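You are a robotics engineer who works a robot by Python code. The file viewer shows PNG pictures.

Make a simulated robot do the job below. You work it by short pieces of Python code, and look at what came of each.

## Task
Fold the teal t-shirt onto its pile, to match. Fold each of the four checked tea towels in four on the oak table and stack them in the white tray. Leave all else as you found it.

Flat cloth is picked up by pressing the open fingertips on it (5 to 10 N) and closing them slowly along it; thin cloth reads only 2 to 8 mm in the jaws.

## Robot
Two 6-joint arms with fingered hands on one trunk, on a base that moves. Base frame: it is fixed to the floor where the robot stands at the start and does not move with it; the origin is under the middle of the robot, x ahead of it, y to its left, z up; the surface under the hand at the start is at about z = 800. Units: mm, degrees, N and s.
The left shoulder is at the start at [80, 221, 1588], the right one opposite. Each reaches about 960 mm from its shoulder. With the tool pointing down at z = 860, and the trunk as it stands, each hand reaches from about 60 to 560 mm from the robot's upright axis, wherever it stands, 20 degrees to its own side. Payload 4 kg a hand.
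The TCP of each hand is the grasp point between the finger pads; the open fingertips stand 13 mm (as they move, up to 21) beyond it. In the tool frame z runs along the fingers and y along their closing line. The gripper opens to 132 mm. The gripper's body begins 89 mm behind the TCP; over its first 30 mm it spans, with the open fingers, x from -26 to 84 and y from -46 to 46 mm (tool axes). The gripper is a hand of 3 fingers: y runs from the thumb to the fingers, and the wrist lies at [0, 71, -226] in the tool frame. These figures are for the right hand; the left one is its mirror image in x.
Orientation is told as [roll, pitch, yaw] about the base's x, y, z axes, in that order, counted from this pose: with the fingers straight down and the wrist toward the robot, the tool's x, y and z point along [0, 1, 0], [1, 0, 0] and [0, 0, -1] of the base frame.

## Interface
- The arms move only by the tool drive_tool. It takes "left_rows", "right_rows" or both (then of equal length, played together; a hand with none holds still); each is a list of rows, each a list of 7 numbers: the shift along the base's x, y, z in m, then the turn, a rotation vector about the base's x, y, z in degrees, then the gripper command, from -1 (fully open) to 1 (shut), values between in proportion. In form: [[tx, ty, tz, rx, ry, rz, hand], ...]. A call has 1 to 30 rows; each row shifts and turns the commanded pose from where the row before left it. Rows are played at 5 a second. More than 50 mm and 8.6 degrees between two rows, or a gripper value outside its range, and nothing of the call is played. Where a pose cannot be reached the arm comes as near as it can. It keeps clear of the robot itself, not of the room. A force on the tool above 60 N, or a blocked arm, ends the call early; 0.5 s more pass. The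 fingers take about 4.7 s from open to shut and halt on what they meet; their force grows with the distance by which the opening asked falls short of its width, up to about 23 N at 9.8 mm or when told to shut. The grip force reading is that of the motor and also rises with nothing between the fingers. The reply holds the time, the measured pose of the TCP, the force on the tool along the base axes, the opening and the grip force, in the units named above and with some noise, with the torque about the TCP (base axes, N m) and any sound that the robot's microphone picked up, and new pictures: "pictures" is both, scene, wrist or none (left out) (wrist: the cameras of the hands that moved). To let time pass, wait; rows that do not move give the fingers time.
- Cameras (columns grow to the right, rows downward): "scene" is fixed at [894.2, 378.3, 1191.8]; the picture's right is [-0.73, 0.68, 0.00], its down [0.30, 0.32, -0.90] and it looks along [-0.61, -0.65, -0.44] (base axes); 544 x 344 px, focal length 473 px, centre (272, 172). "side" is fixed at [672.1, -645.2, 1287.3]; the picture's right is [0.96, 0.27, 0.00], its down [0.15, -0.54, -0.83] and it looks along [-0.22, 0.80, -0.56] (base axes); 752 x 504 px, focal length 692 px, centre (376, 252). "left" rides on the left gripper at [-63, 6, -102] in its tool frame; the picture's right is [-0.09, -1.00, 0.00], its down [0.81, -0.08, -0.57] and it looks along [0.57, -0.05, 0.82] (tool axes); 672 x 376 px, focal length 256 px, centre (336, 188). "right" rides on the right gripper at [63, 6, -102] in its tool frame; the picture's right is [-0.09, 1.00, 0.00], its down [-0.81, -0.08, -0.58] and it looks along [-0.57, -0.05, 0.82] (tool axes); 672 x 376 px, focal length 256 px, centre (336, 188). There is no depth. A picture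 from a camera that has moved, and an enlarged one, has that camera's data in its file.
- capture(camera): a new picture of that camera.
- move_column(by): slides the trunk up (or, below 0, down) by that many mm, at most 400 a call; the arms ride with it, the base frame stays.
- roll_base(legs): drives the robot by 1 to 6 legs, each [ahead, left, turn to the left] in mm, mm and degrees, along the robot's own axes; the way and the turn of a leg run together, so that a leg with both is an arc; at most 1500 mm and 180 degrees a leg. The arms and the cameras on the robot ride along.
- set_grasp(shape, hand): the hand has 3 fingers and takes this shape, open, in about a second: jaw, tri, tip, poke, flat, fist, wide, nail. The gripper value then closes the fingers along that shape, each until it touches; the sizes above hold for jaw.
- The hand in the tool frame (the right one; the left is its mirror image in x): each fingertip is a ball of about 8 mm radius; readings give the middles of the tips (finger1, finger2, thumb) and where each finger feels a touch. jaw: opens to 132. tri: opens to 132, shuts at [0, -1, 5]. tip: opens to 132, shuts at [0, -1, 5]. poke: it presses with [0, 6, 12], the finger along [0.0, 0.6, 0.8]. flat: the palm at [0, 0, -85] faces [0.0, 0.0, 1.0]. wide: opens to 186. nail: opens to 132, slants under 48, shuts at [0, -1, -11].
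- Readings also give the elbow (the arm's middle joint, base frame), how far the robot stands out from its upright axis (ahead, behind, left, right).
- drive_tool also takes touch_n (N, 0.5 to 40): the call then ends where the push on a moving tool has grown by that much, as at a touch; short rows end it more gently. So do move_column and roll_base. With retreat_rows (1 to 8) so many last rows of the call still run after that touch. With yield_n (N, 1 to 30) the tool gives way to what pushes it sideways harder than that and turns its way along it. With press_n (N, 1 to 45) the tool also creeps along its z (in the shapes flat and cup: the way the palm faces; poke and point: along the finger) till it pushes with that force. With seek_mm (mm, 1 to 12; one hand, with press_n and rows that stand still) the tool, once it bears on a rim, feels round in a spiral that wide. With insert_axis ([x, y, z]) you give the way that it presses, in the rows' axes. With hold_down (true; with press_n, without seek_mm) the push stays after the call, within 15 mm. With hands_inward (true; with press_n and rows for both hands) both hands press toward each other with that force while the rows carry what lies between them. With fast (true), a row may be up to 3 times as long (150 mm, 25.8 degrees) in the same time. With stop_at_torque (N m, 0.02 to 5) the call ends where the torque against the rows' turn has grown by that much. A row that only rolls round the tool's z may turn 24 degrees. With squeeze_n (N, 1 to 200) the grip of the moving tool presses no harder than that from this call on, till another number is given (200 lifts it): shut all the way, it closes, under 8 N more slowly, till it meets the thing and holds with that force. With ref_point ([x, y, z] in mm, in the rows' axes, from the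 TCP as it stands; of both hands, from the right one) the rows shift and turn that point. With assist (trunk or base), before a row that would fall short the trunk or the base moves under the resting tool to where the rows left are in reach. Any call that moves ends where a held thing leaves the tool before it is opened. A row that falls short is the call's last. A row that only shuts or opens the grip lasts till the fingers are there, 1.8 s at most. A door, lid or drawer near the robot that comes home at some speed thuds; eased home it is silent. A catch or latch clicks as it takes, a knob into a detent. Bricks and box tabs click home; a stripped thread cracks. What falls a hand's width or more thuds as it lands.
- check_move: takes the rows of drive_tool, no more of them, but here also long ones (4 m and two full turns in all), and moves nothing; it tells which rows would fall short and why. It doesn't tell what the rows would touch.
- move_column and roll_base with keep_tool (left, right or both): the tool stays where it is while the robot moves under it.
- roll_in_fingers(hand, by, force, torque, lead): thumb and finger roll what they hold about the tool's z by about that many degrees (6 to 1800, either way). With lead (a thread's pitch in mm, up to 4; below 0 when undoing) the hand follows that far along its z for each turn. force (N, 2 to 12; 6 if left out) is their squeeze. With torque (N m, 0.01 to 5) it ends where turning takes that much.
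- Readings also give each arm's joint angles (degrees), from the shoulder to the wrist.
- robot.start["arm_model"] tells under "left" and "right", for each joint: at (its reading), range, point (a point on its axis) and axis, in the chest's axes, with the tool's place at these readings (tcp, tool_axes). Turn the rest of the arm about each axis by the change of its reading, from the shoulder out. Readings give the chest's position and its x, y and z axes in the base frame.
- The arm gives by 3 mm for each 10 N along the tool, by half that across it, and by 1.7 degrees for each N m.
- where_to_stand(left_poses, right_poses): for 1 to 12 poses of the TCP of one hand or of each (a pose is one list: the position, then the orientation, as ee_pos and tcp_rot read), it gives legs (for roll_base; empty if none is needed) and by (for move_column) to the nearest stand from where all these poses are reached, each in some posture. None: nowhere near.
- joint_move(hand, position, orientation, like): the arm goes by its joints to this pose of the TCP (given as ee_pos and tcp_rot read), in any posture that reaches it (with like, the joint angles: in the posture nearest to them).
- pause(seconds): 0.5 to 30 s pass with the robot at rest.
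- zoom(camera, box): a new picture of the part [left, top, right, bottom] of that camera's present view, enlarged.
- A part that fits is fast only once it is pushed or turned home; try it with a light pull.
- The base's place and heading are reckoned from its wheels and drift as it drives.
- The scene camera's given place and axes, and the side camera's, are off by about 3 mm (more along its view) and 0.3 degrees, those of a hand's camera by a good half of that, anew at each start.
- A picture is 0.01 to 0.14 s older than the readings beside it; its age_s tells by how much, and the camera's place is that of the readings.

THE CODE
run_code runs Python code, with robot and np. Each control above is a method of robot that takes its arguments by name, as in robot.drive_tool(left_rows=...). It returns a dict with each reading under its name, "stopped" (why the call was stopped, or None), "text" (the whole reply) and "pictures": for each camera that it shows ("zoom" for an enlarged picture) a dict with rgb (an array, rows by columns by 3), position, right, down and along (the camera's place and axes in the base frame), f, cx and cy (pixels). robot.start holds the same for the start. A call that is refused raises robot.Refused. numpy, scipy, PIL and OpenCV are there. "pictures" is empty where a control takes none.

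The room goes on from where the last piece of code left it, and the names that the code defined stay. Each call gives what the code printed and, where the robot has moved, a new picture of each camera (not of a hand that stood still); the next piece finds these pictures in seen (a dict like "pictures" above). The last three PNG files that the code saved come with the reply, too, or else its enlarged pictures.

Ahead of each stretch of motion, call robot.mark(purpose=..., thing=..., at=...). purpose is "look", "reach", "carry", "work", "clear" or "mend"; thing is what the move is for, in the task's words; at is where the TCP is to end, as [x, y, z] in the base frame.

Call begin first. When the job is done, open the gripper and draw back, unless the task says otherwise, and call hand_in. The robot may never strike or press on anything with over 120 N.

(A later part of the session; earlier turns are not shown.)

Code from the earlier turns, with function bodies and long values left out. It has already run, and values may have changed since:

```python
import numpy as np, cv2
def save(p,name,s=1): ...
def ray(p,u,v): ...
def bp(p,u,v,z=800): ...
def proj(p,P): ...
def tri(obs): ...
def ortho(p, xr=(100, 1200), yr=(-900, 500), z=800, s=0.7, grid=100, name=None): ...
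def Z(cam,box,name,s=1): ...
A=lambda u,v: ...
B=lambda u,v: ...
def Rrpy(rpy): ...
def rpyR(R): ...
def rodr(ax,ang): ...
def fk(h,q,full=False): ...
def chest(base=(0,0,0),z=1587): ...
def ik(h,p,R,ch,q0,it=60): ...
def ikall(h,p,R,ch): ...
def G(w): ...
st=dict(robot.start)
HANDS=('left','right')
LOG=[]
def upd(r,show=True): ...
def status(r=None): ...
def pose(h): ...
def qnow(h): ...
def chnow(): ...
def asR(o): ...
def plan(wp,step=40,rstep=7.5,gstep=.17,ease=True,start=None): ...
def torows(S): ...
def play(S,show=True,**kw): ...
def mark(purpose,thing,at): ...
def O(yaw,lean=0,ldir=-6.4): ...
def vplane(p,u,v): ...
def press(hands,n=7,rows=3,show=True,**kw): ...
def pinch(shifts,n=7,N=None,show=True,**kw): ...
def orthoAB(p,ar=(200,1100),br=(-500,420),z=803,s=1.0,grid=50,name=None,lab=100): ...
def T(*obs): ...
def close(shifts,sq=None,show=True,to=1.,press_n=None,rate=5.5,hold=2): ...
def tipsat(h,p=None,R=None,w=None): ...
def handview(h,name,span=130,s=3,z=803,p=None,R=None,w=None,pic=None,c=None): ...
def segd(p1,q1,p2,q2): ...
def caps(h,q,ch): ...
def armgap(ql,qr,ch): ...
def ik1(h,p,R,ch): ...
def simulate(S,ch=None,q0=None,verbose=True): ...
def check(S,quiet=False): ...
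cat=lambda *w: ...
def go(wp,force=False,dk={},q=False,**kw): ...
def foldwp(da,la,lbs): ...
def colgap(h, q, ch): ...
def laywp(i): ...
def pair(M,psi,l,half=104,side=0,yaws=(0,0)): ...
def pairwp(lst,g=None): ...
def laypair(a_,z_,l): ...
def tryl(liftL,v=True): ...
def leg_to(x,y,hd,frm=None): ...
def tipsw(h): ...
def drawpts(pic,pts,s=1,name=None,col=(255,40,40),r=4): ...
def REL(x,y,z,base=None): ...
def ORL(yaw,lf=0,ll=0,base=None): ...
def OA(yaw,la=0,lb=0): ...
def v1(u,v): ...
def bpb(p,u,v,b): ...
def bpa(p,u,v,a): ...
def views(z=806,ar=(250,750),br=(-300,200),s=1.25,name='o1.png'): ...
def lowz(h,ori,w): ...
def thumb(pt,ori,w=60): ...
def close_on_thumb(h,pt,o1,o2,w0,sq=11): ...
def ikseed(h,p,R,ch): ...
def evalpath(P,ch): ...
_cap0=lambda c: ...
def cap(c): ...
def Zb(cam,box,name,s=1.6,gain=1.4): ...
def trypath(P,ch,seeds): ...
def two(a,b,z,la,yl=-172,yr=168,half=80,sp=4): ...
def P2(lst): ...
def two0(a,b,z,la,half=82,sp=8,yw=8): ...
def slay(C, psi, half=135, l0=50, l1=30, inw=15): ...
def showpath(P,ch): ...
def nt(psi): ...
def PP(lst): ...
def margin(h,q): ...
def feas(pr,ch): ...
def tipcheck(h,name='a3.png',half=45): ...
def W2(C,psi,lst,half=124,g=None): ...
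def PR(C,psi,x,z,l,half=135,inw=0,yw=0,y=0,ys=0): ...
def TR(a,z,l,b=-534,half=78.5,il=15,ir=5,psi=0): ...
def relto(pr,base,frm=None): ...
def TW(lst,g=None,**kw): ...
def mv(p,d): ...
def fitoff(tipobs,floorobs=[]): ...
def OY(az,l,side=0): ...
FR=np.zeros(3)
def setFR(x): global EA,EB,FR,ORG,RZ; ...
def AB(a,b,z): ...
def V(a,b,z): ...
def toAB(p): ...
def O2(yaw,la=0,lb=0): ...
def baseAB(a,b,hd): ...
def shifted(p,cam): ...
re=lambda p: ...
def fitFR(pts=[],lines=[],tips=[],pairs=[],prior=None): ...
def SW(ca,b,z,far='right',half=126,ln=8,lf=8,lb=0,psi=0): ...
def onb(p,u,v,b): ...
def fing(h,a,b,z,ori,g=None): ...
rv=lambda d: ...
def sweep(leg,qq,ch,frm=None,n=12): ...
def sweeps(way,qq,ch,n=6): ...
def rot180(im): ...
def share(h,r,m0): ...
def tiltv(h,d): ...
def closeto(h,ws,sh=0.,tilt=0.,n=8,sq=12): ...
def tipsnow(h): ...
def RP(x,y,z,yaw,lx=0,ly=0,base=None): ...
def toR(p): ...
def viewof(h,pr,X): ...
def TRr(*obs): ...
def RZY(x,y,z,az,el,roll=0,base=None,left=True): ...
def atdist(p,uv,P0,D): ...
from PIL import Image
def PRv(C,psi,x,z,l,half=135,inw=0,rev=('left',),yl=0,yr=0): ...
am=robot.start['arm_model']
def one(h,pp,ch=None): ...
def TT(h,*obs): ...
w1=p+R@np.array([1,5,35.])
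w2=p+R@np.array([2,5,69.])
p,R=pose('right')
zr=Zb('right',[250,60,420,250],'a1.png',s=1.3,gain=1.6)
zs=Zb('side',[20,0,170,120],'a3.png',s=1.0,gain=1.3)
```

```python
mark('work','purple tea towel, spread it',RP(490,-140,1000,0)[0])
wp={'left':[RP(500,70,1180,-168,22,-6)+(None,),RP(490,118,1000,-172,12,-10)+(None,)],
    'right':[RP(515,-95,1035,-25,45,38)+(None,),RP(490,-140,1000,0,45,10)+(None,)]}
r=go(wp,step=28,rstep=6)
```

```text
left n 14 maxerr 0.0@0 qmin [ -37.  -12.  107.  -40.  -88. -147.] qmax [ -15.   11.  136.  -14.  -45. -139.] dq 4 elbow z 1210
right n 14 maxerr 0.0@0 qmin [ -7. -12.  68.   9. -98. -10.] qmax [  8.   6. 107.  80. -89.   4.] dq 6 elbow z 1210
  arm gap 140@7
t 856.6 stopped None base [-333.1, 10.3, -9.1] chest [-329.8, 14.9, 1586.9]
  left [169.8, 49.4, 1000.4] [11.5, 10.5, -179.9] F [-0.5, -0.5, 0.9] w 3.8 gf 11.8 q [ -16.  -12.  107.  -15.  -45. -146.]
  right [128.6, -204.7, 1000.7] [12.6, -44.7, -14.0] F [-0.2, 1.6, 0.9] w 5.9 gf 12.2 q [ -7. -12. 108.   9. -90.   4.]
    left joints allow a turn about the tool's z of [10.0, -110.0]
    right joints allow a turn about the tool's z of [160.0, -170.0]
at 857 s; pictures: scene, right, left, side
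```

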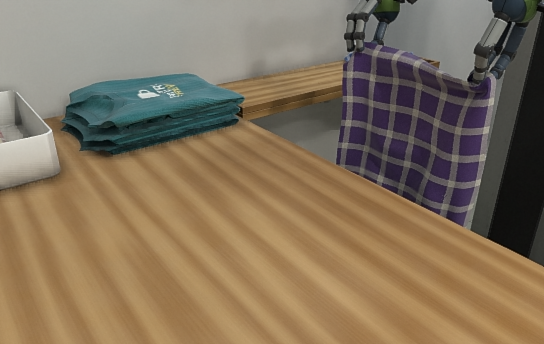

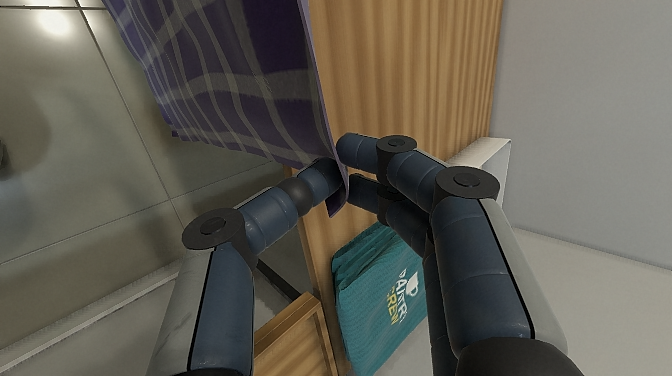

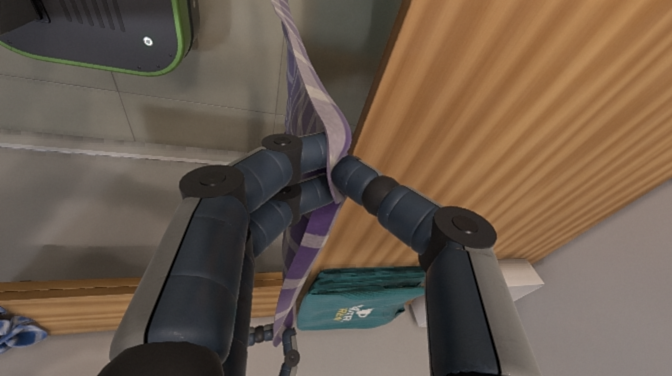

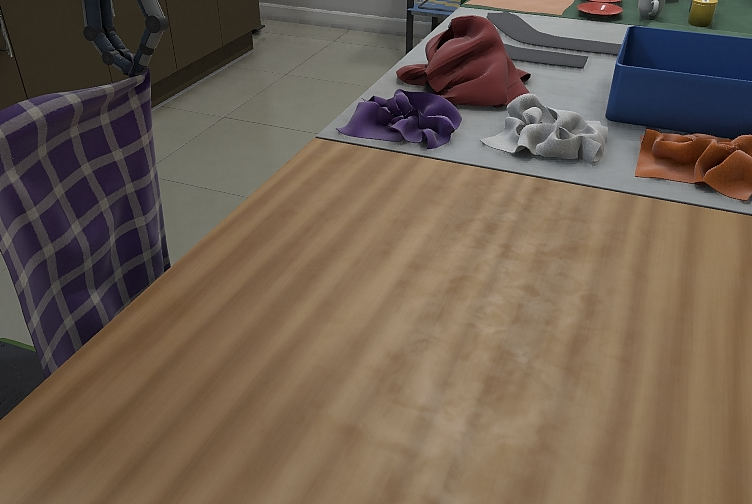

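```python
zc=Zb('scene',[320,10,530,230],'a1.png',s=1.6,gain=1.3)
zs=Zb('side',[0,40,200,200],'a2.png',s=1.3,gain=1.4)
zl=Zb('left',[200,0,460,376],'a3.png',s=1.3,gain=1.1)
print(toAB(pose('left')[0]),toAB(pose('right')[0]))
```

```text
[ 165.6   95.7 1000.4] [ 167.  -161.7 1000.7]
at 859 s; pictures: a1.png, a2.png, a3.png
```

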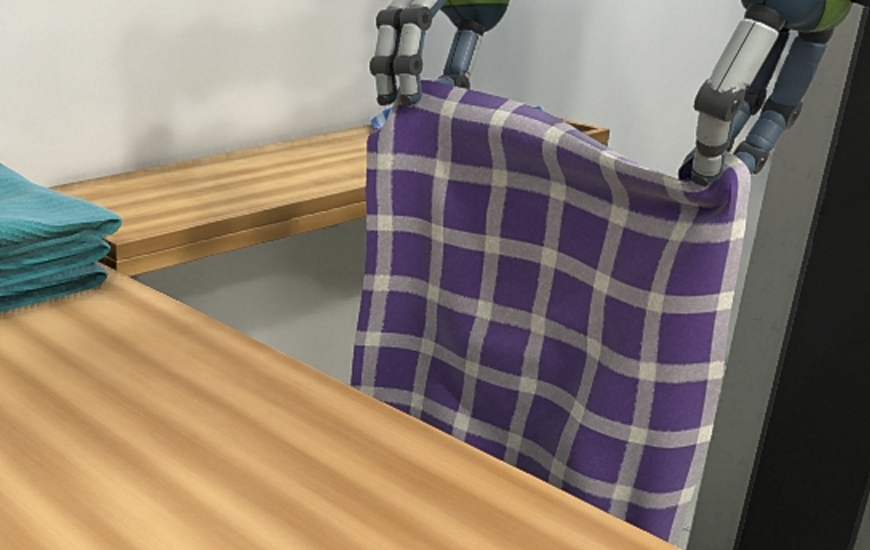

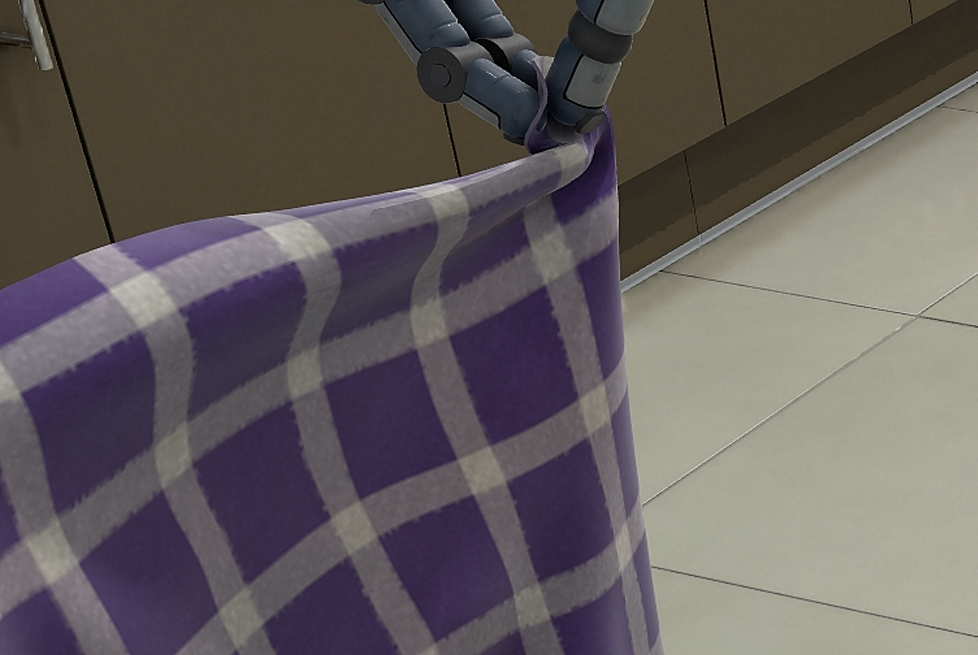

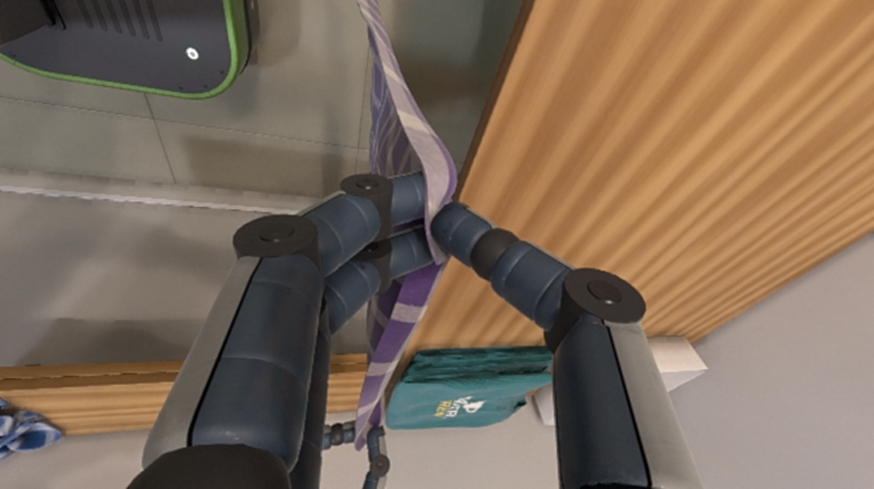

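```python
def qq1(h,pp,ch=None,q0=None):
    ch=ch or chnow(); q,e=ik(h,pp[0],asR(pp[1]),ch,q0 if q0 is not None else qnow(h),40)
    return np.round(q).astype(int).tolist(),round(float(e),1),int(margin(h,q))
for inw in (20,35):
  for yaw in (-178,-170):
    for x,z,l in [(540,850,-15),(540,850,0),(540,850,10),(450,950,10),(300,950,10),(200,860,15),(150,828,20),(300,828,20),(400,828,20)]:
        print(inw,yaw,x,z,l,qq1('left',RP(x,130,z,yaw,l,-inw)))
print(am['left']['range'])
print([l for l in LOG[-5:]] if isinstance(LOG,list) and len(str(LOG[-1]))<300 else '')
```

```text
20 -178 540 850 -15 ([-5, 16, 52, 14, -43, -172], 16.1, 0)
20 -178 540 850 0 ([-6, 7, 64, 13, -29, -172], 14.2, 0)
20 -178 540 850 10 ([-7, 2, 67, 13, -17, -172], 13.7, 0)
20 -178 450 950 10 ([-6, -17, 102, 14, -33, -172], 2.2, 0)
20 -178 300 950 10 ([-12, -39, 114, 8, -23, -164], 0.2, 8)
20 -178 200 860 15 ([-22, -44, 95, 22, 7, -172], 16.5, 0)
20 -178 150 828 20 ([-27, -45, 84, -164, -21, 18], 37.0, 0)
20 -178 300 828 20 ([-17, -31, 82, 18, 11, -172], 1.9, 0)
20 -178 400 828 20 ([-9, -19, 76, -37, 6, -122], 0.2, 46)
20 -170 540 850 -15 ([-4, 18, 50, 13, -43, -168], 0.0, 3)
20 -170 540 850 0 ([-5, 7, 62, 12, -30, -167], 0.0, 5)
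20 -170 540 850 10 ([-5, 2, 66, 12, -18, -166], 0.1, 5)
20 -170 450 950 10 ([-7, -17, 102, 4, -35, -157], 0.0, 15)
20 -170 300 950 10 ([-16, -39, 115, -10, -26, -138], 0.1, 27)
20 -170 200 860 15 ([-96, -42, 96, -61, -69, -33], 0.1, 10)
20 -170 150 828 20 ([-107, -37, 90, -53, -74, -30], 41.3, 0)
20 -170 300 828 20 ([-15, -31, 83, 23, 9, -172], 10.4, 0)
20 -170 400 828 20 ([-10, -19, 77, 20, 3, -172], 4.0, 0)
35 -178 540 850 -15 ([-1, 15, 54, 24, -43, -172], 44.3, 0)
35 -178 540 850 0 ([-3, 6, 64, 24, -29, -172], 45.3, 0)
35 -178 540 850 10 ([-5, 1, 67, 23, -17, -172], 47.1, 0)
35 -178 450 950 10 ([-2, -17, 100, 25, -33, -172], 31.1, 0)
35 -178 300 950 10 ([-9, -39, 112, 25, -20, -172], 31.2, 0)
35 -178 200 860 15 ([-38, -44, 89, 41, 23, -172], 11.4, 0)
35 -178 150 828 20 ([-17, -43, 76, -8, 34, -137], 0.1, 23)
35 -178 300 828 20 ([14, -28, 75, -69, 36, -93], 0.0, 38)
35 -178 400 828 20 ([7, -16, 69, -68, 28, -88], 0.0, 50)
35 -170 540 850 -15 ([1, 17, 49, 27, -43, -172], 22.6, 0)
35 -170 540 850 0 ([-1, 7, 61, 27, -31, -172], 25.5, 0)
35 -170 540 850 10 ([-3, 2, 65, 28, -19, -172], 29.6, 0)
35 -170 450 950 10 ([1, -16, 99, 29, -35, -172], 12.2, 0)
35 -170 300 950 10 ([-3, -38, 112, 28, -25, -172], 18.4, 0)
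35 -170 200 860 15 ([-31, -44, 90, 43, 17, -172], 8.2, 0)
35 -170 150 828 20 ([-11, -43, 78, -13, 30, -129], 0.1, 22)
35 -170 300 828 20 ([9, -29, 77, -64, 27, -89], 0.1, 37)
35 -170 400 828 20 ([4, -17, 70, -69, 21, -80], 0.0, 49)
[[-107.0, 107.0], [-66.0, 124.0], [0.0, 0.0], [2.0, 147.0], [-164.0, 164.0], [-115.0, 115.0], [-172.0, 172.0]]
at 859 s; pictures: none, as the robot has not moved
```

```python
c0=chnow()
def chz(z): return (np.array([c0[0][0],c0[0][1],z]),c0[1])
for cz in (1587,1530,1480):
    print('chest',cz)
    for x,z,l,lr in [(540,850,0,25),(570,850,0,25),(500,920,10,35),(480,828,15,32),(480,828,25,32),(430,828,15,32),(430,828,25,32)]:
        print('  ',x,z,l,'L',qq1('left',RP(x,135,z,-162,l,-24),chz(cz)),'R',qq1('right',RP(x,-140,z,0,lr,10),chz(cz)))
```

```text
chest 1587
   540 850 0 L ([-3, 8, 62, 11, -32, -158], 0.0, 13) R ([-5, 13, 57, 10, -85, -1], 0.0, 29)
   570 850 0 L ([-3, 13, 54, 12, -30, -159], 0.1, 12) R ([-4, 19, 48, 10, -82, -2], 0.0, 32)
   500 920 10 L ([-4, -8, 89, 6, -33, -152], 0.0, 20) R ([-6, -4, 88, 10, -89, 2], 0.2, 25)
   480 828 15 L ([-5, -7, 69, 8, -9, -154], 0.2, 18) R ([-6, 0, 69, 10, -76, -1], 0.2, 38)
   480 828 25 L ([-7, -9, 66, 21, 6, -165], 0.2, 6) R ([-6, 0, 69, 10, -76, -1], 0.2, 38)
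   430 828 15 L ([-6, -14, 76, 3, -9, -148], 0.1, 23) R ([-7, -8, 77, 10, -76, 0], 0.0, 38)
   430 828 25 L ([-8, -16, 72, 28, 7, -172], 0.2, 0) R ([-7, -8, 77, 10, -76, 0], 0.0, 38)
chest 1530
   540 850 0 L ([-3, 4, 77, 8, -43, -155], 0.0, 16) R ([-5, 9, 73, 10, -96, 1], 0.1, 18)
   570 850 0 L ([-3, 9, 70, 9, -41, -156], 0.1, 16) R ([-4, 15, 65, 10, -95, 0], 0.0, 20)
   500 920 10 L ([-4, -10, 100, 5, -43, -150], 0.0, 21) R ([-6, -5, 99, 10, -99, 3], 0.1, 16)
   480 828 15 L ([-5, -11, 84, 4, -20, -150], 0.0, 22) R ([-6, -4, 83, 10, -87, 1], 0.0, 28)
   480 828 25 L ([-7, -14, 82, -21, -6, -124], 0.2, 47) R ([-6, -4, 83, 10, -87, 1], 0.0, 28)
   430 828 15 L ([-6, -18, 90, 2, -19, -147], 0.1, 25) R ([-7, -11, 90, 10, -86, 2], 0.0, 28)
   430 828 25 L ([-8, -21, 87, -44, -5, -100], 0.2, 44) R ([-7, -11, 90, 10, -86, 2], 0.0, 28)
chest 1480
   540 850 0 L ([-3, 2, 87, 7, -51, -154], 0.0, 18) R ([-5, 8, 83, 10, -105, 3], 0.0, 9)
   570 850 0 L ([-3, 7, 81, 8, -50, -154], 0.1, 18) R ([-4, 13, 76, 10, -104, 2], 0.0, 11)
   500 920 10 L ([-4, -10, 109, 4, -51, -149], 0.0, 22) R ([-6, -4, 107, 10, -107, 5], 0.1, 8)
   480 828 15 L ([-5, -14, 95, 3, -28, -148], 0.0, 23) R ([-6, -5, 93, 10, -95, 3], 0.1, 19)
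   480 828 25 L ([-7, -17, 94, -9, -14, -136], 0.1, 36) R ([-6, -5, 93, 10, -95, 3], 0.1, 19)
   430 828 15 L ([-6, -21, 101, 1, -27, -146], 0.1, 25) R ([-7, -13, 100, 10, -95, 4], 0.1, 20)
   430 828 25 L ([-8, -25, 99, -17, -12, -127], 0.1, 41) R ([-7, -13, 100, 10, -95, 4], 0.1, 20)
at 859 s; pictures: none, as the robot has not moved
```

```python
def PV(a,z,half,ll,lr,b=-33,il=24,ir=10,yl=-162,psi=0,da=0):
    n,t=nt(psi); pl=np.array([a+da,b])+half*t; pr=np.array([a,b])-half*t
    return {'left':(AB(pl[0],pl[1],z),OA(yl+psi,ll,-il)),'right':(AB(pr[0],pr[1],z),OA(psi,lr,ir))}
def WV(lst,g=None,**kw):
    prs=[PV(*x,**kw) for x in lst]
    return {h:[(x[h][0],x[h][1],g) for x in prs] for h in HANDS}
mark('work','purple tea towel, lay it on the table',AB(215,-167,850))
upd(robot.move_column(by=-57))
r=go(WV([(215,850,134,0,25)]),step=25,rstep=5,dk=dict(pictures='none'))
r=robot.pause(seconds=0.5); upd(r)
```

```text
t 860.1 stopped None base [-333.1, 10.3, -9.1] chest [-329.8, 14.9, 1530.2]
  left [169.6, 49.0, 944.5] [11.5, 10.5, -179.9] F [-0.8, -0.3, 1.4] w 3.8 gf 12.1 q [ -16.  -12.  107.  -15.  -45. -146.]
  right [128.7, -204.8, 944.5] [12.6, -44.8, -14.0] F [-0.7, 1.4, 1.2] w 5.9 gf 11.8 q [ -7. -12. 108.   9. -90.   4.]
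left n 6 maxerr 0.0@0 qmin [ -16.  -11.   76.  -15.  -45. -153.] qmax [  -5.    4.  107.    7.  -42. -147.] dq 7 elbow z 1154
right n 6 maxerr 0.0@0 qmin [ -7. -12.  73.   9. -96.   1.] qmax [ -4.   9. 107.  10. -90.   4.] dq 8 elbow z 1154
  arm gap 165@0
t 862.0 stopped None base [-333.1, 10.3, -9.1] chest [-328.8, 14.8, 1530.2]
  left [219.2, 47.1, 848.9] [22.8, -7.3, -172.9] F [-0.1, -1.4, 0.4] w 3.8 gf 11.5 q [  -4.    4.   77.    7.  -42. -153.]
  right [174.7, -217.7, 849.3] [10.7, -25.0, -11.8] F [-0.1, 1.4, 0.9] w 5.9 gf 12.4 q [ -4.   8.  74.  10. -97.   1.]
    left joints allow a turn about the tool's z of [10.0, -340.0]
    right joints allow a turn about the tool's z of [160.0, -170.0]
t 862.6 stopped None base [-333.1, 10.3, -9.1] chest [-328.3, 14.8, 1530.2]
  left [219.7, 46.6, 848.4] [22.7, -7.3, -172.9] F [-0.8, -1.4, 0.7] w 3.8 gf 12.3 q [  -5.    4.   77.    7.  -42. -153.]
  right [174.7, -217.6, 849.2] [10.7, -25.0, -11.8] F [0.2, 1.2, 0.8] w 5.9 gf 11.9 q [ -4.   8.  74.  10. -97.   1.]
    left_mean force [-0.81, -1.57, 0.47]
    right_mean force [-0.05, 1.41, 0.82]
at 863 s; pictures: scene, right, left, side
```

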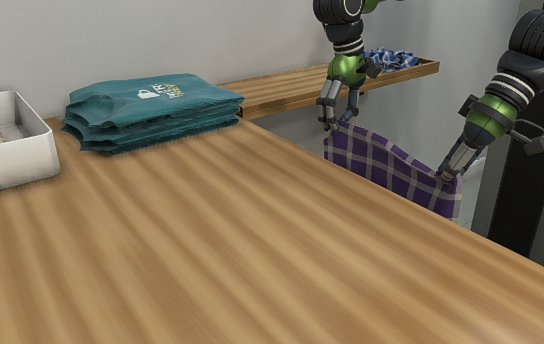

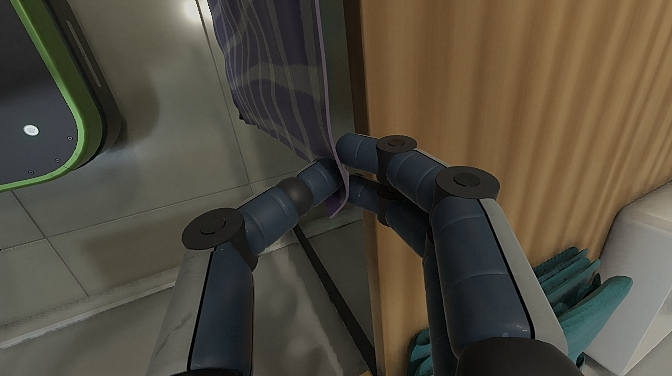

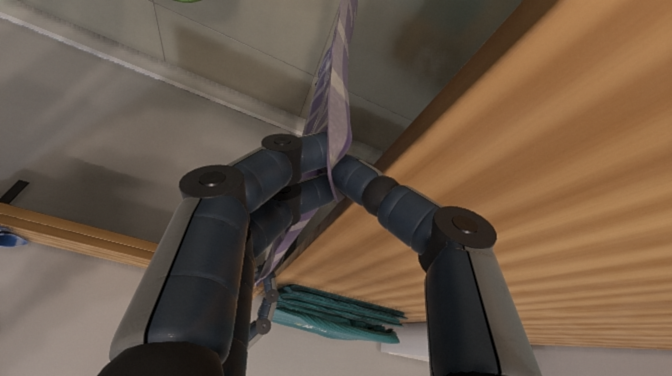

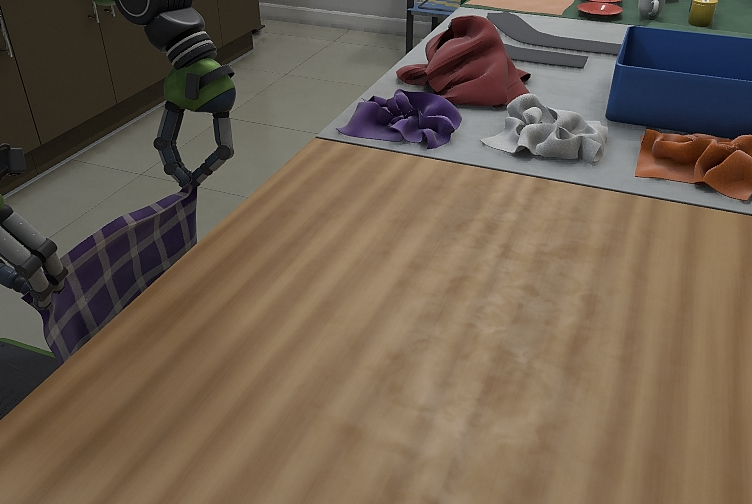

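```python
zr=Zb('right',[180,0,420,230],'a1.png',s=1.3,gain=1.8)
zs=Zb('side',[0,160,220,370],'a2.png',s=1.3,gain=1.5)
zc=Zb('scene',[310,100,480,230],'a3.png',s=1.6,gain=1.3)
```

```text
at 864 s; pictures: a1.png, a2.png, a3.png
```

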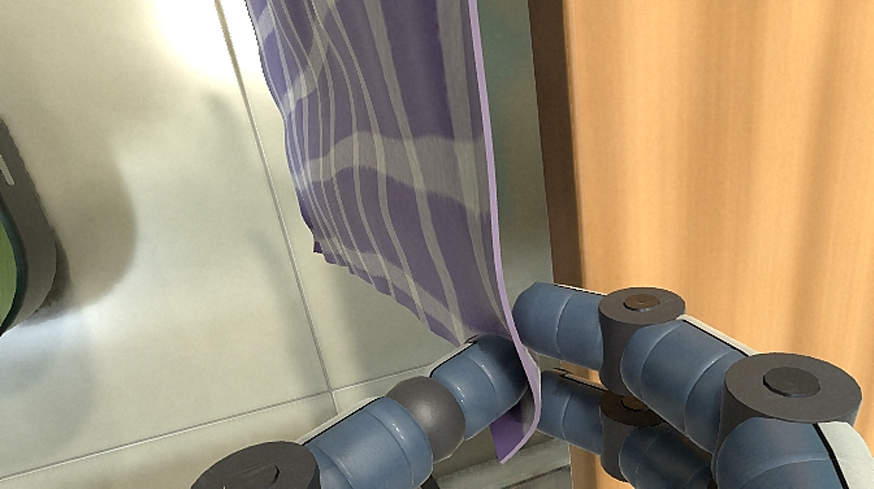

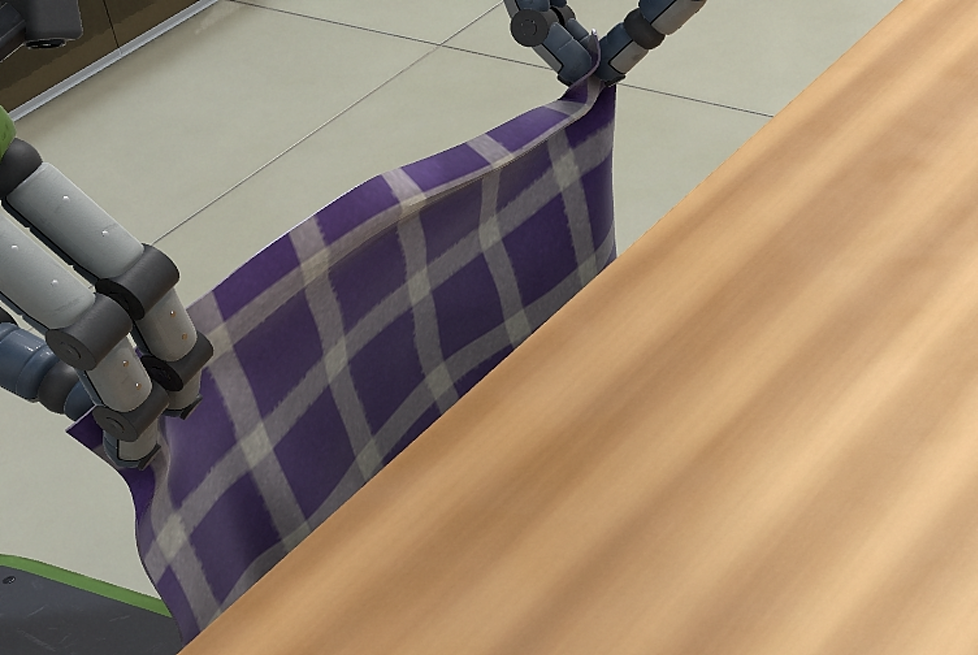

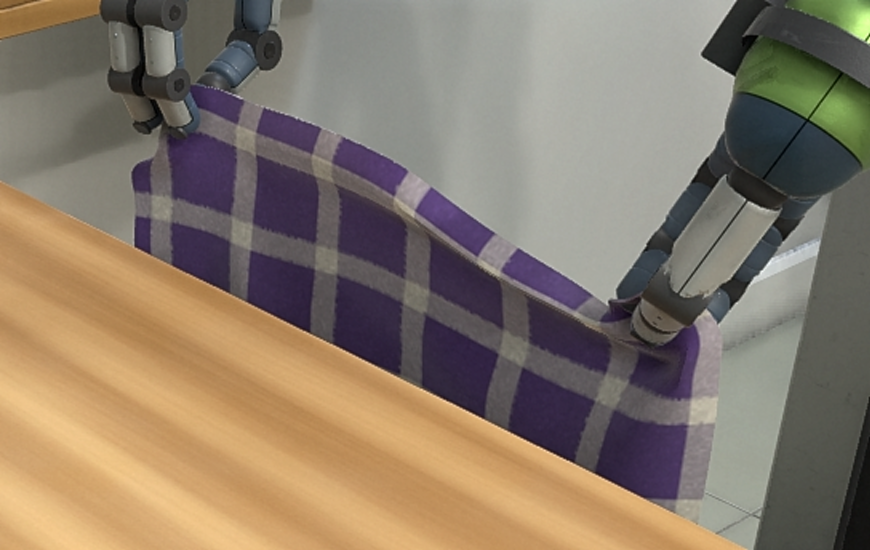

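```python
mark('work','purple tea towel, draw it flat onto the table',AB(755,-167,850))
r=robot.roll_base(legs=[[540,0,0]]); upd(r)
print(toAB(pose('left')[0]),toAB(pose('right')[0]))
views(z=804,ar=(250,850),br=(-300,250))
```

```text
t 867.7 stopped None base [221.8, -70.2, -9.2] chest [223.7, -70.9, 1530.2]
  left [772.2, -39.3, 849.3] [22.8, -7.2, -173.0] F [-0.9, -1.6, 0.4] w 3.8 gf 11.9 q [  -5.    4.   77.    7.  -42. -153.]
  right [727.1, -303.6, 850.1] [10.7, -25.0, -11.8] F [0.0, 0.8, 0.3] w 5.9 gf 11.7 q [ -4.   8.  74.  10. -97.   1.]
[774.4 107.9 849.3] [ 773.6 -160.2  850.1]
at 868 s; pictures: scene, right, left, side, o1.png
```

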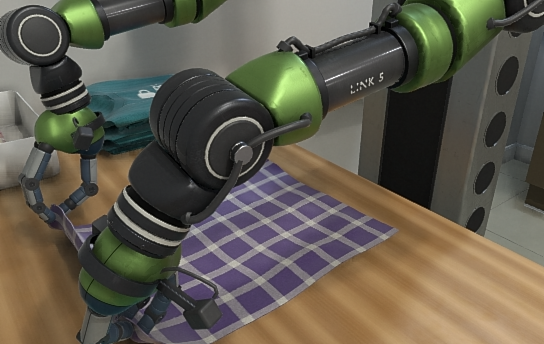

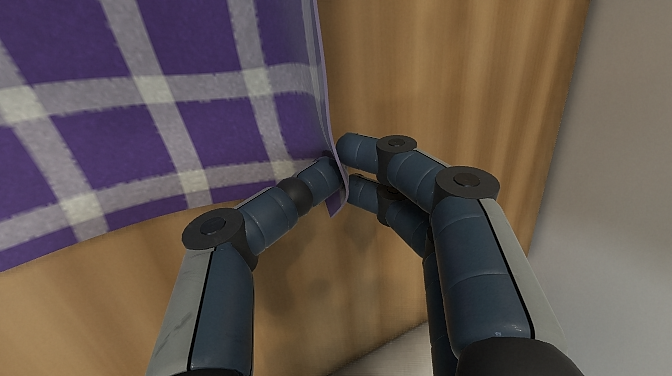

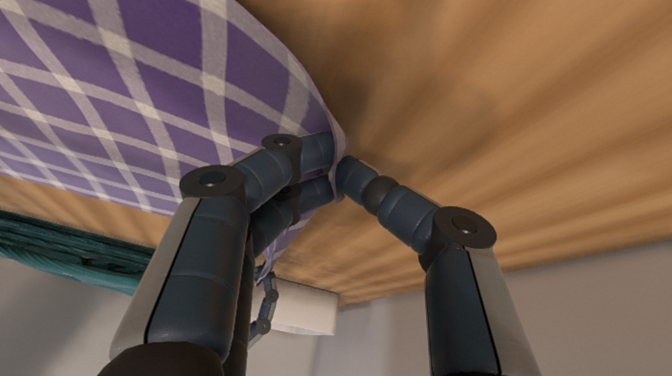

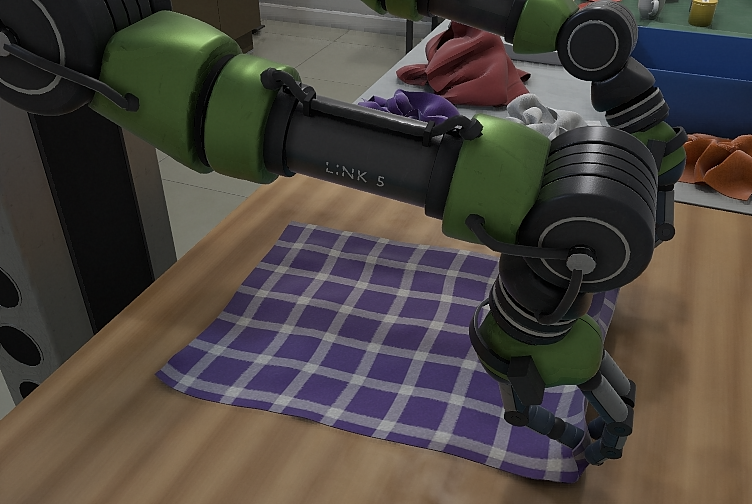

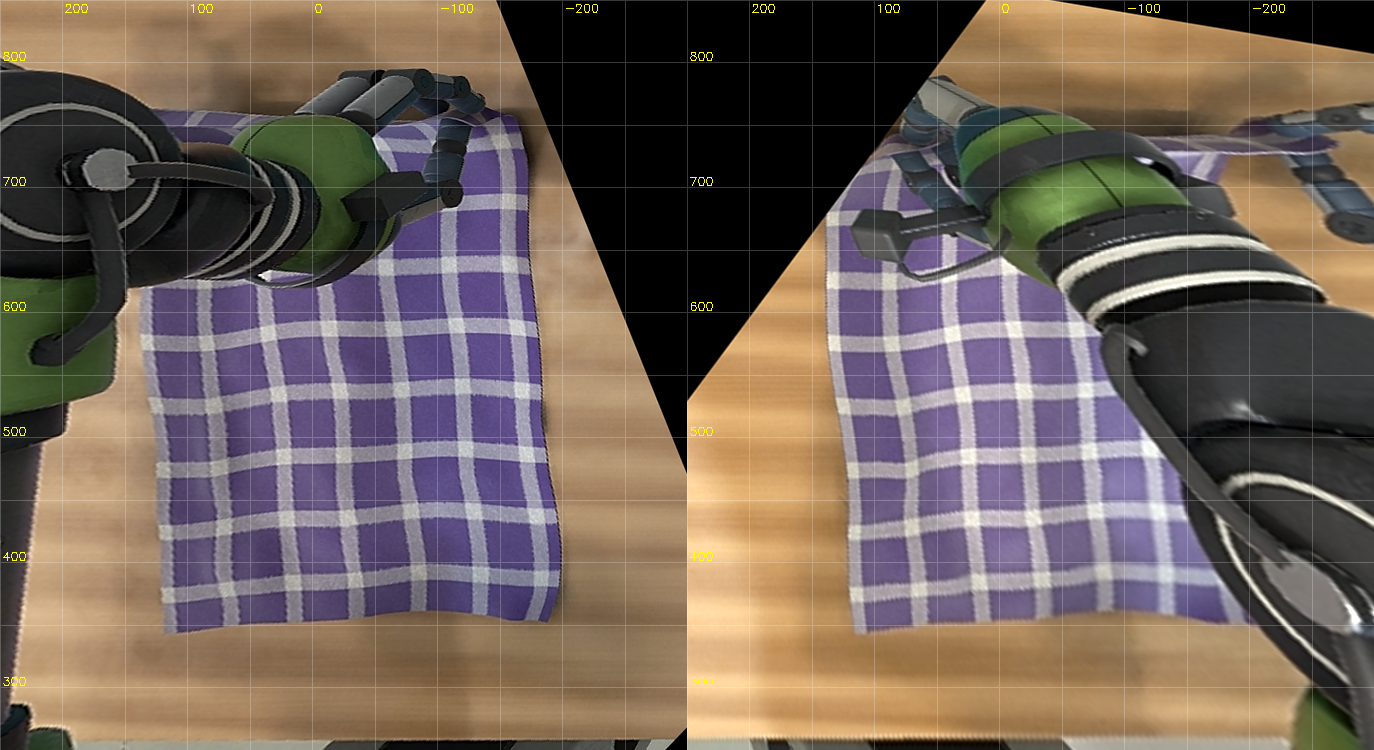

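```python
tipcheck('right')
```

```text
at 868 s; pictures: a3.png
```

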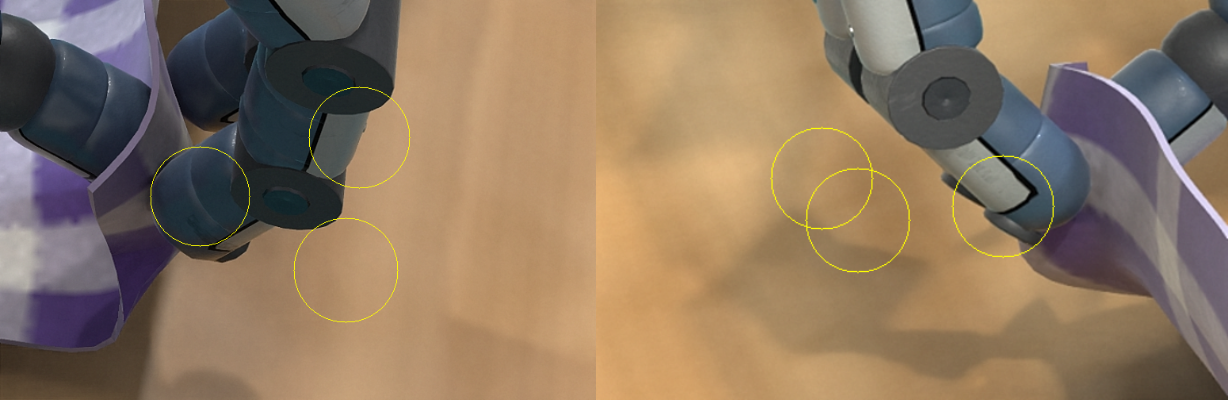

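```python
z1=Zb('side',[540,410,650,485],'a1.png',s=1.0,gain=1.7)
z2=Zb('scene',[20,180,100,235],'a2.png',s=1.4,gain=1.4)
pl=cap('left'); pr_=cap('right')
z3=Zb('left',[0,170,400,376],'a3.png',s=1.5,gain=1.2)
print(z1['rgb'].shape,z2['rgb'].shape,st['right_fingertips'],st['left_fingertips'])
```

```text
(504, 752, 3) (482, 762, 3) [[12.1, 7.1, 4.0], [-12.3, 8.1, 4.1], [0.7, -6.8, 1.5]] [[-11.6, 7.0, 4.6], [11.6, 6.0, 3.8], [-0.3, -4.6, 1.0]]
at 868 s; pictures: a1.png, a2.png, a3.png
```

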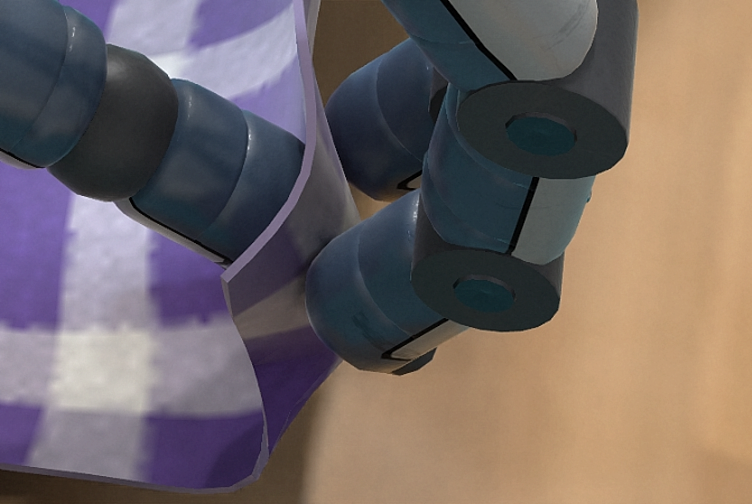

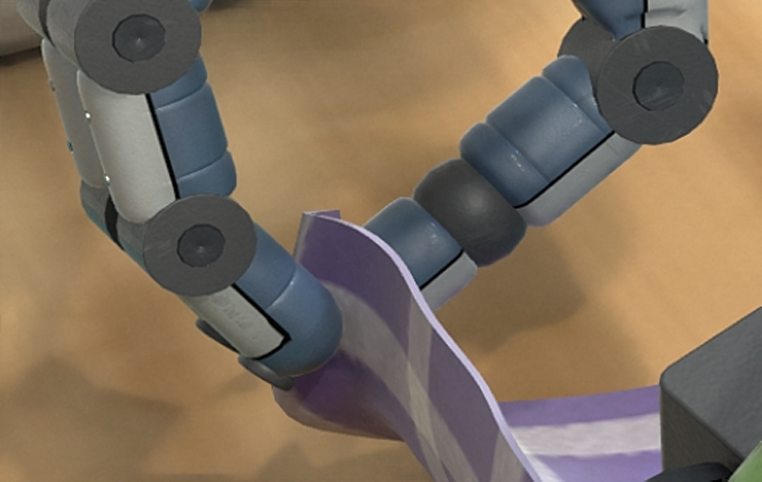

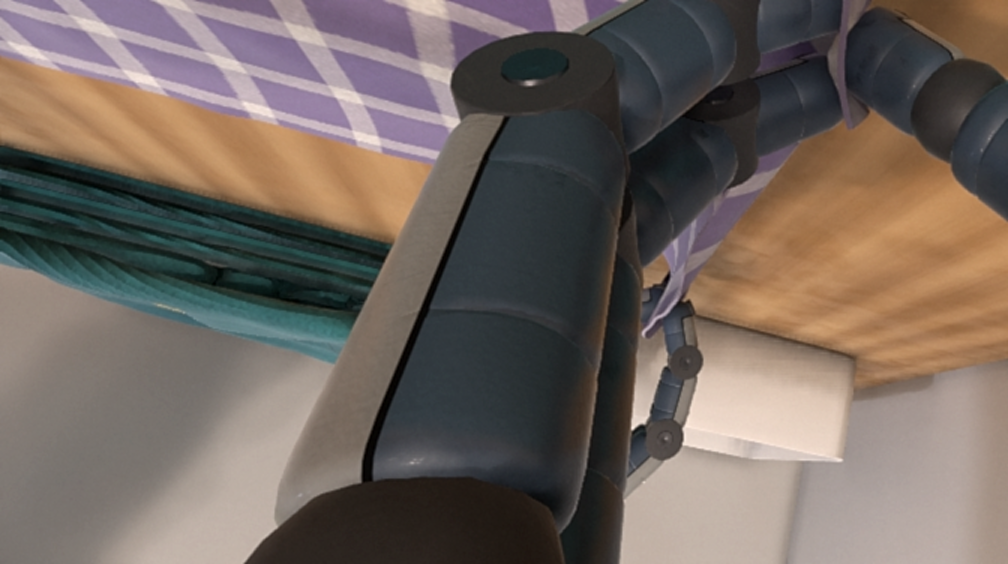

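```python
p,R=pose('right'); tp=[p+R@np.array(t) for t in st['right_fingertips']]
b0=st['robot x, y, heading']
fitFR(tips=[(z1,tp[0],(387,140)),(z1,tp[1],(368,305)),(z2,tp[0],(285,320))],prior=30)
print('hands',toAB(pose('left')[0]),toAB(pose('right')[0]),'base',toAB([b0[0],b0[1],0]),b0[2]-FR[2])
cR=toAB(bp(re(z1),0,0,800))
Image.fromarray(np.hstack([orthoAB(cap('side'),z=804,ar=(300,820),br=(-260,200),s=1.4,lab=50),orthoAB(cap('left'),z=804,ar=(300,820),br=(-260,200),s=1.4,lab=50)])).save('o1.png')
Image.fromarray(np.hstack([orthoAB(cap('side'),z=804,ar=(500,820),br=(-260,60),s=2,lab=50),orthoAB(cap('right'),z=804,ar=(500,820),br=(-260,60),s=2,lab=50)])).save('a1.png')
```

```text
FR [  9.  -23.8  -3.1] res [-1.5 -0.5 -0.7  1.8 -0.7  3.5]
hands [755.2 111.  849.3] [ 754.5 -157.2  850.1] base [217.5 -10.6   0. ] -6.077722930206905
at 868 s; pictures: o1.png, a1.png
```

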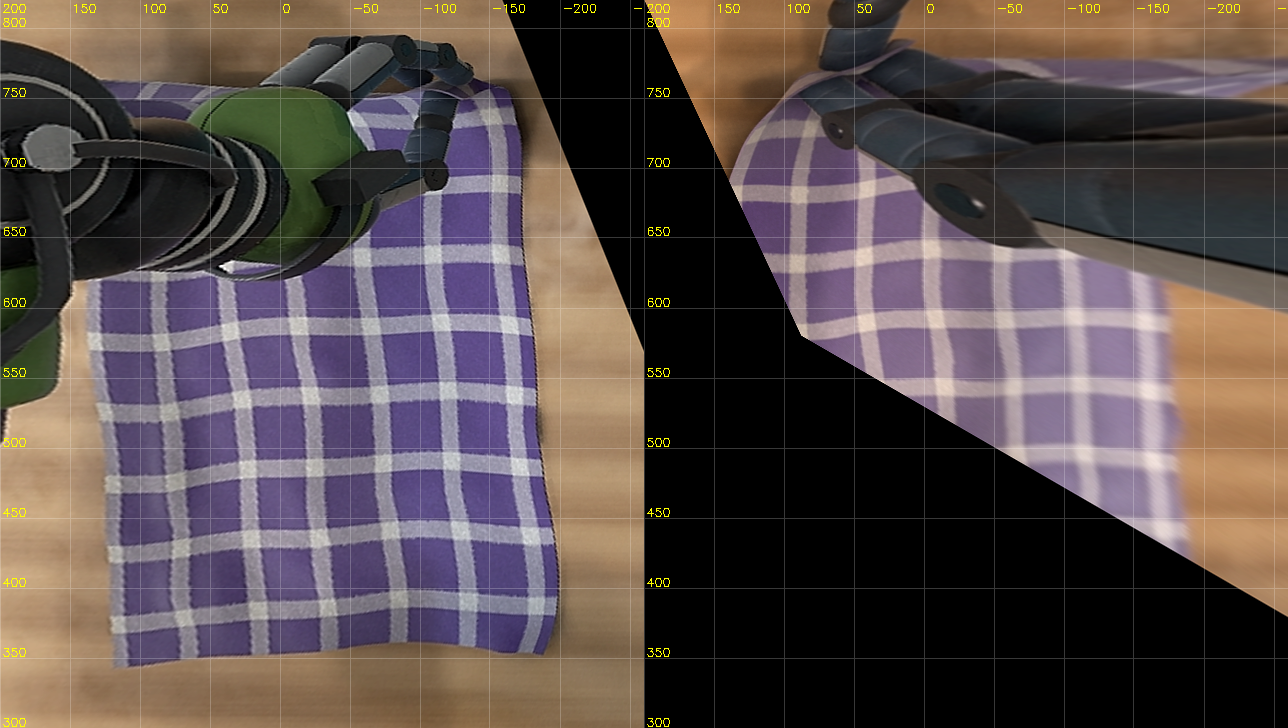

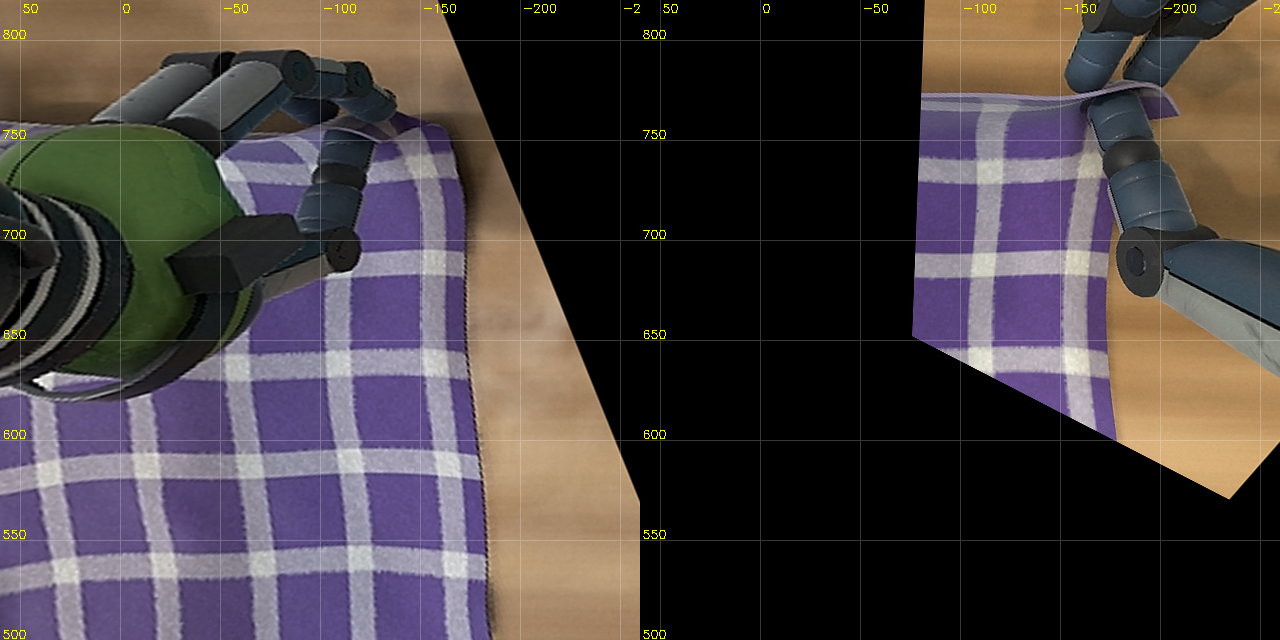

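```python
mark('work','purple tea towel, first fold',AB(378,-172,828))
r=go(WV([(735,885,134,4,28),(700,910,134,10,32)],b=-26,psi=3),step=25,rstep=5,dk=dict(pictures='none'))
r=robot.roll_base(legs=[[-258,-12,0]]); upd(r)
print(toAB(pose('left')[0]),toAB(pose('right')[0]))
tipcheck('right')
```

```text
left n 5 maxerr 0.0@0 qmin [  -8.  -13.   76.   -1.  -45. -153.] qmax [  -5.    4.  101.    7.  -42. -142.] dq 7 elbow z 1154
right n 5 maxerr 0.2@1 qmin [  -5.   -5.   73.    8. -101.   -0.] qmax [ -4.   9.  98.  10. -96.   1.] dq 7 elbow z 1154
  arm gap 179@5
t 869.9 stopped None base [221.8, -70.3, -9.2] chest [224.8, -71.1, 1530.2]
  left [711.2, -32.7, 909.4] [26.0, 0.3, -168.4] F [-0.5, -0.8, 0.3] w 3.8 gf 12.3 q [  -8.  -13.  102.   -1.  -42. -142.]
  right [680.9, -298.6, 909.2] [9.3, -32.4, -9.3] F [0.0, 0.9, 0.0] w 5.9 gf 12.2 q [  -5.   -5.   98.    8. -100.    1.]
    left joints allow a turn about the tool's z of [10.0, -120.0]
    right joints allow a turn about the tool's z of [170.0, -170.0]
t 871.9 stopped None base [-29.6, -41.4, -9.1] chest [-23.2, -41.6, 1530.2]
  left [461.4, -5.6, 907.5] [26.0, 0.5, -168.7] F [-0.8, -1.5, 0.5] w 3.8 gf 12.2 q [  -8.  -13.  102.   -1.  -42. -142.]
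  right [430.2, -271.8, 907.7] [9.2, -32.2, -9.6] F [-0.2, 1.3, 0.5] w 5.9 gf 11.6 q [  -5.   -5.   98.    8. -100.    1.]
[443.1  92.8 907.5] [ 456.4 -174.9  907.7]
at 872 s; pictures: scene, right, left, side, a3.png
```

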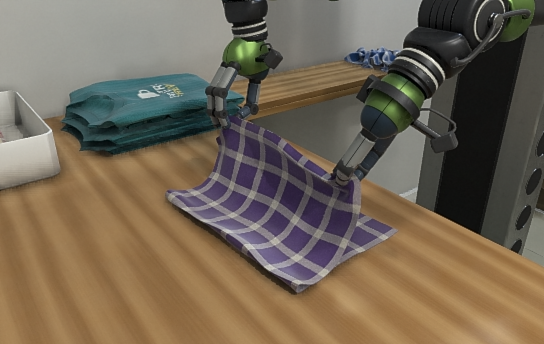

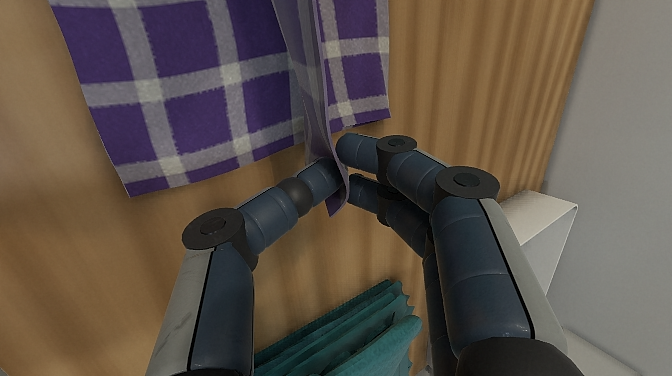

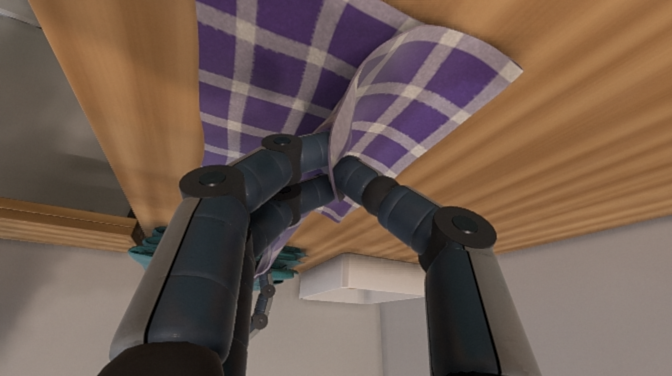

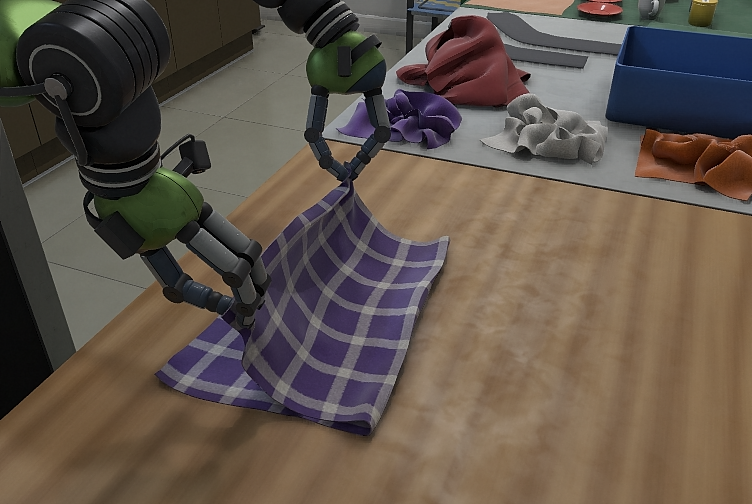

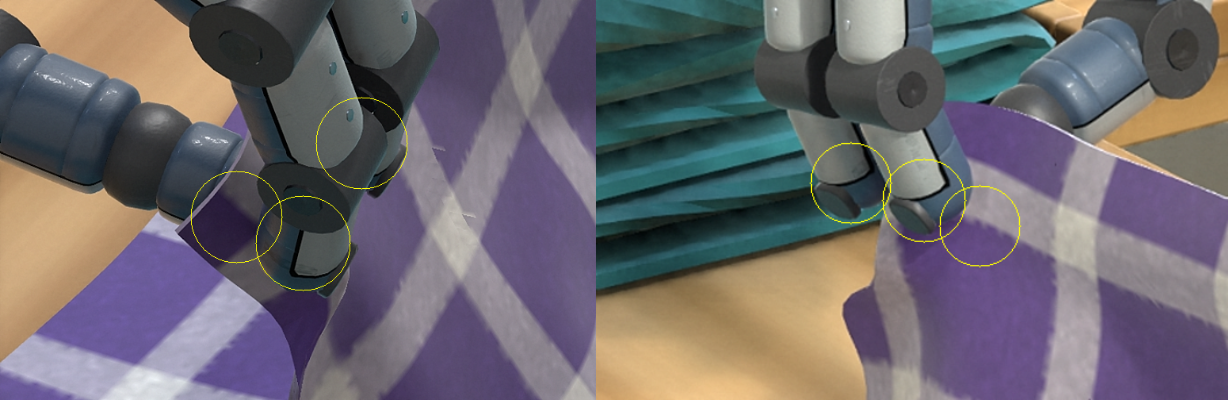

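```python
pr_=cap('right'); pl=cap('left'); ps=cap('side'); pc=cap('scene')
print('corner R',T((pr_,131,197),(ps,156,375)), toAB(bp(pr_,131,197,806)))
print('corner L',toAB(bp(pc,397,231,804)))
print('edge in left cam',toAB(bp(pl,196,5,804)),toAB(bp(pl,204,140,804)))
print('fold',toAB(bp(ps,449,237,815)),toAB(bp(ps,372,433,810)),toAB(bp(pl,523,70,812)))
Image.fromarray(np.hstack([orthoAB(ps,z=804,ar=(280,680),br=(-260,200),s=1.4,lab=50),orthoAB(pc,z=804,ar=(280,680),br=(-260,200),s=1.4,lab=50)])).save('o1.png')
Image.fromarray(np.hstack([orthoAB(pl,z=804,ar=(280,680),br=(-260,200),s=1.4,lab=50),orthoAB(pr_,z=804,ar=(280,680),br=(-260,200),s=1.4,lab=50)])).save('a1.png')
```

```text
corner R (array([ 357.3, -193.3,  810.1]), [(2.2, -2.0), (-1.7, -0.2)]) [ 354.9 -195.6  806. ]
corner L [347.1 114.8 804. ]
edge in left cam [352.6  72.6 804. ] [360.  -66.2 804. ]
fold [552.9 142.1 815. ] [ 581.  -181.5  810. ] [561.2 134.9 812. ]
at 873 s; pictures: o1.png, a1.png
```

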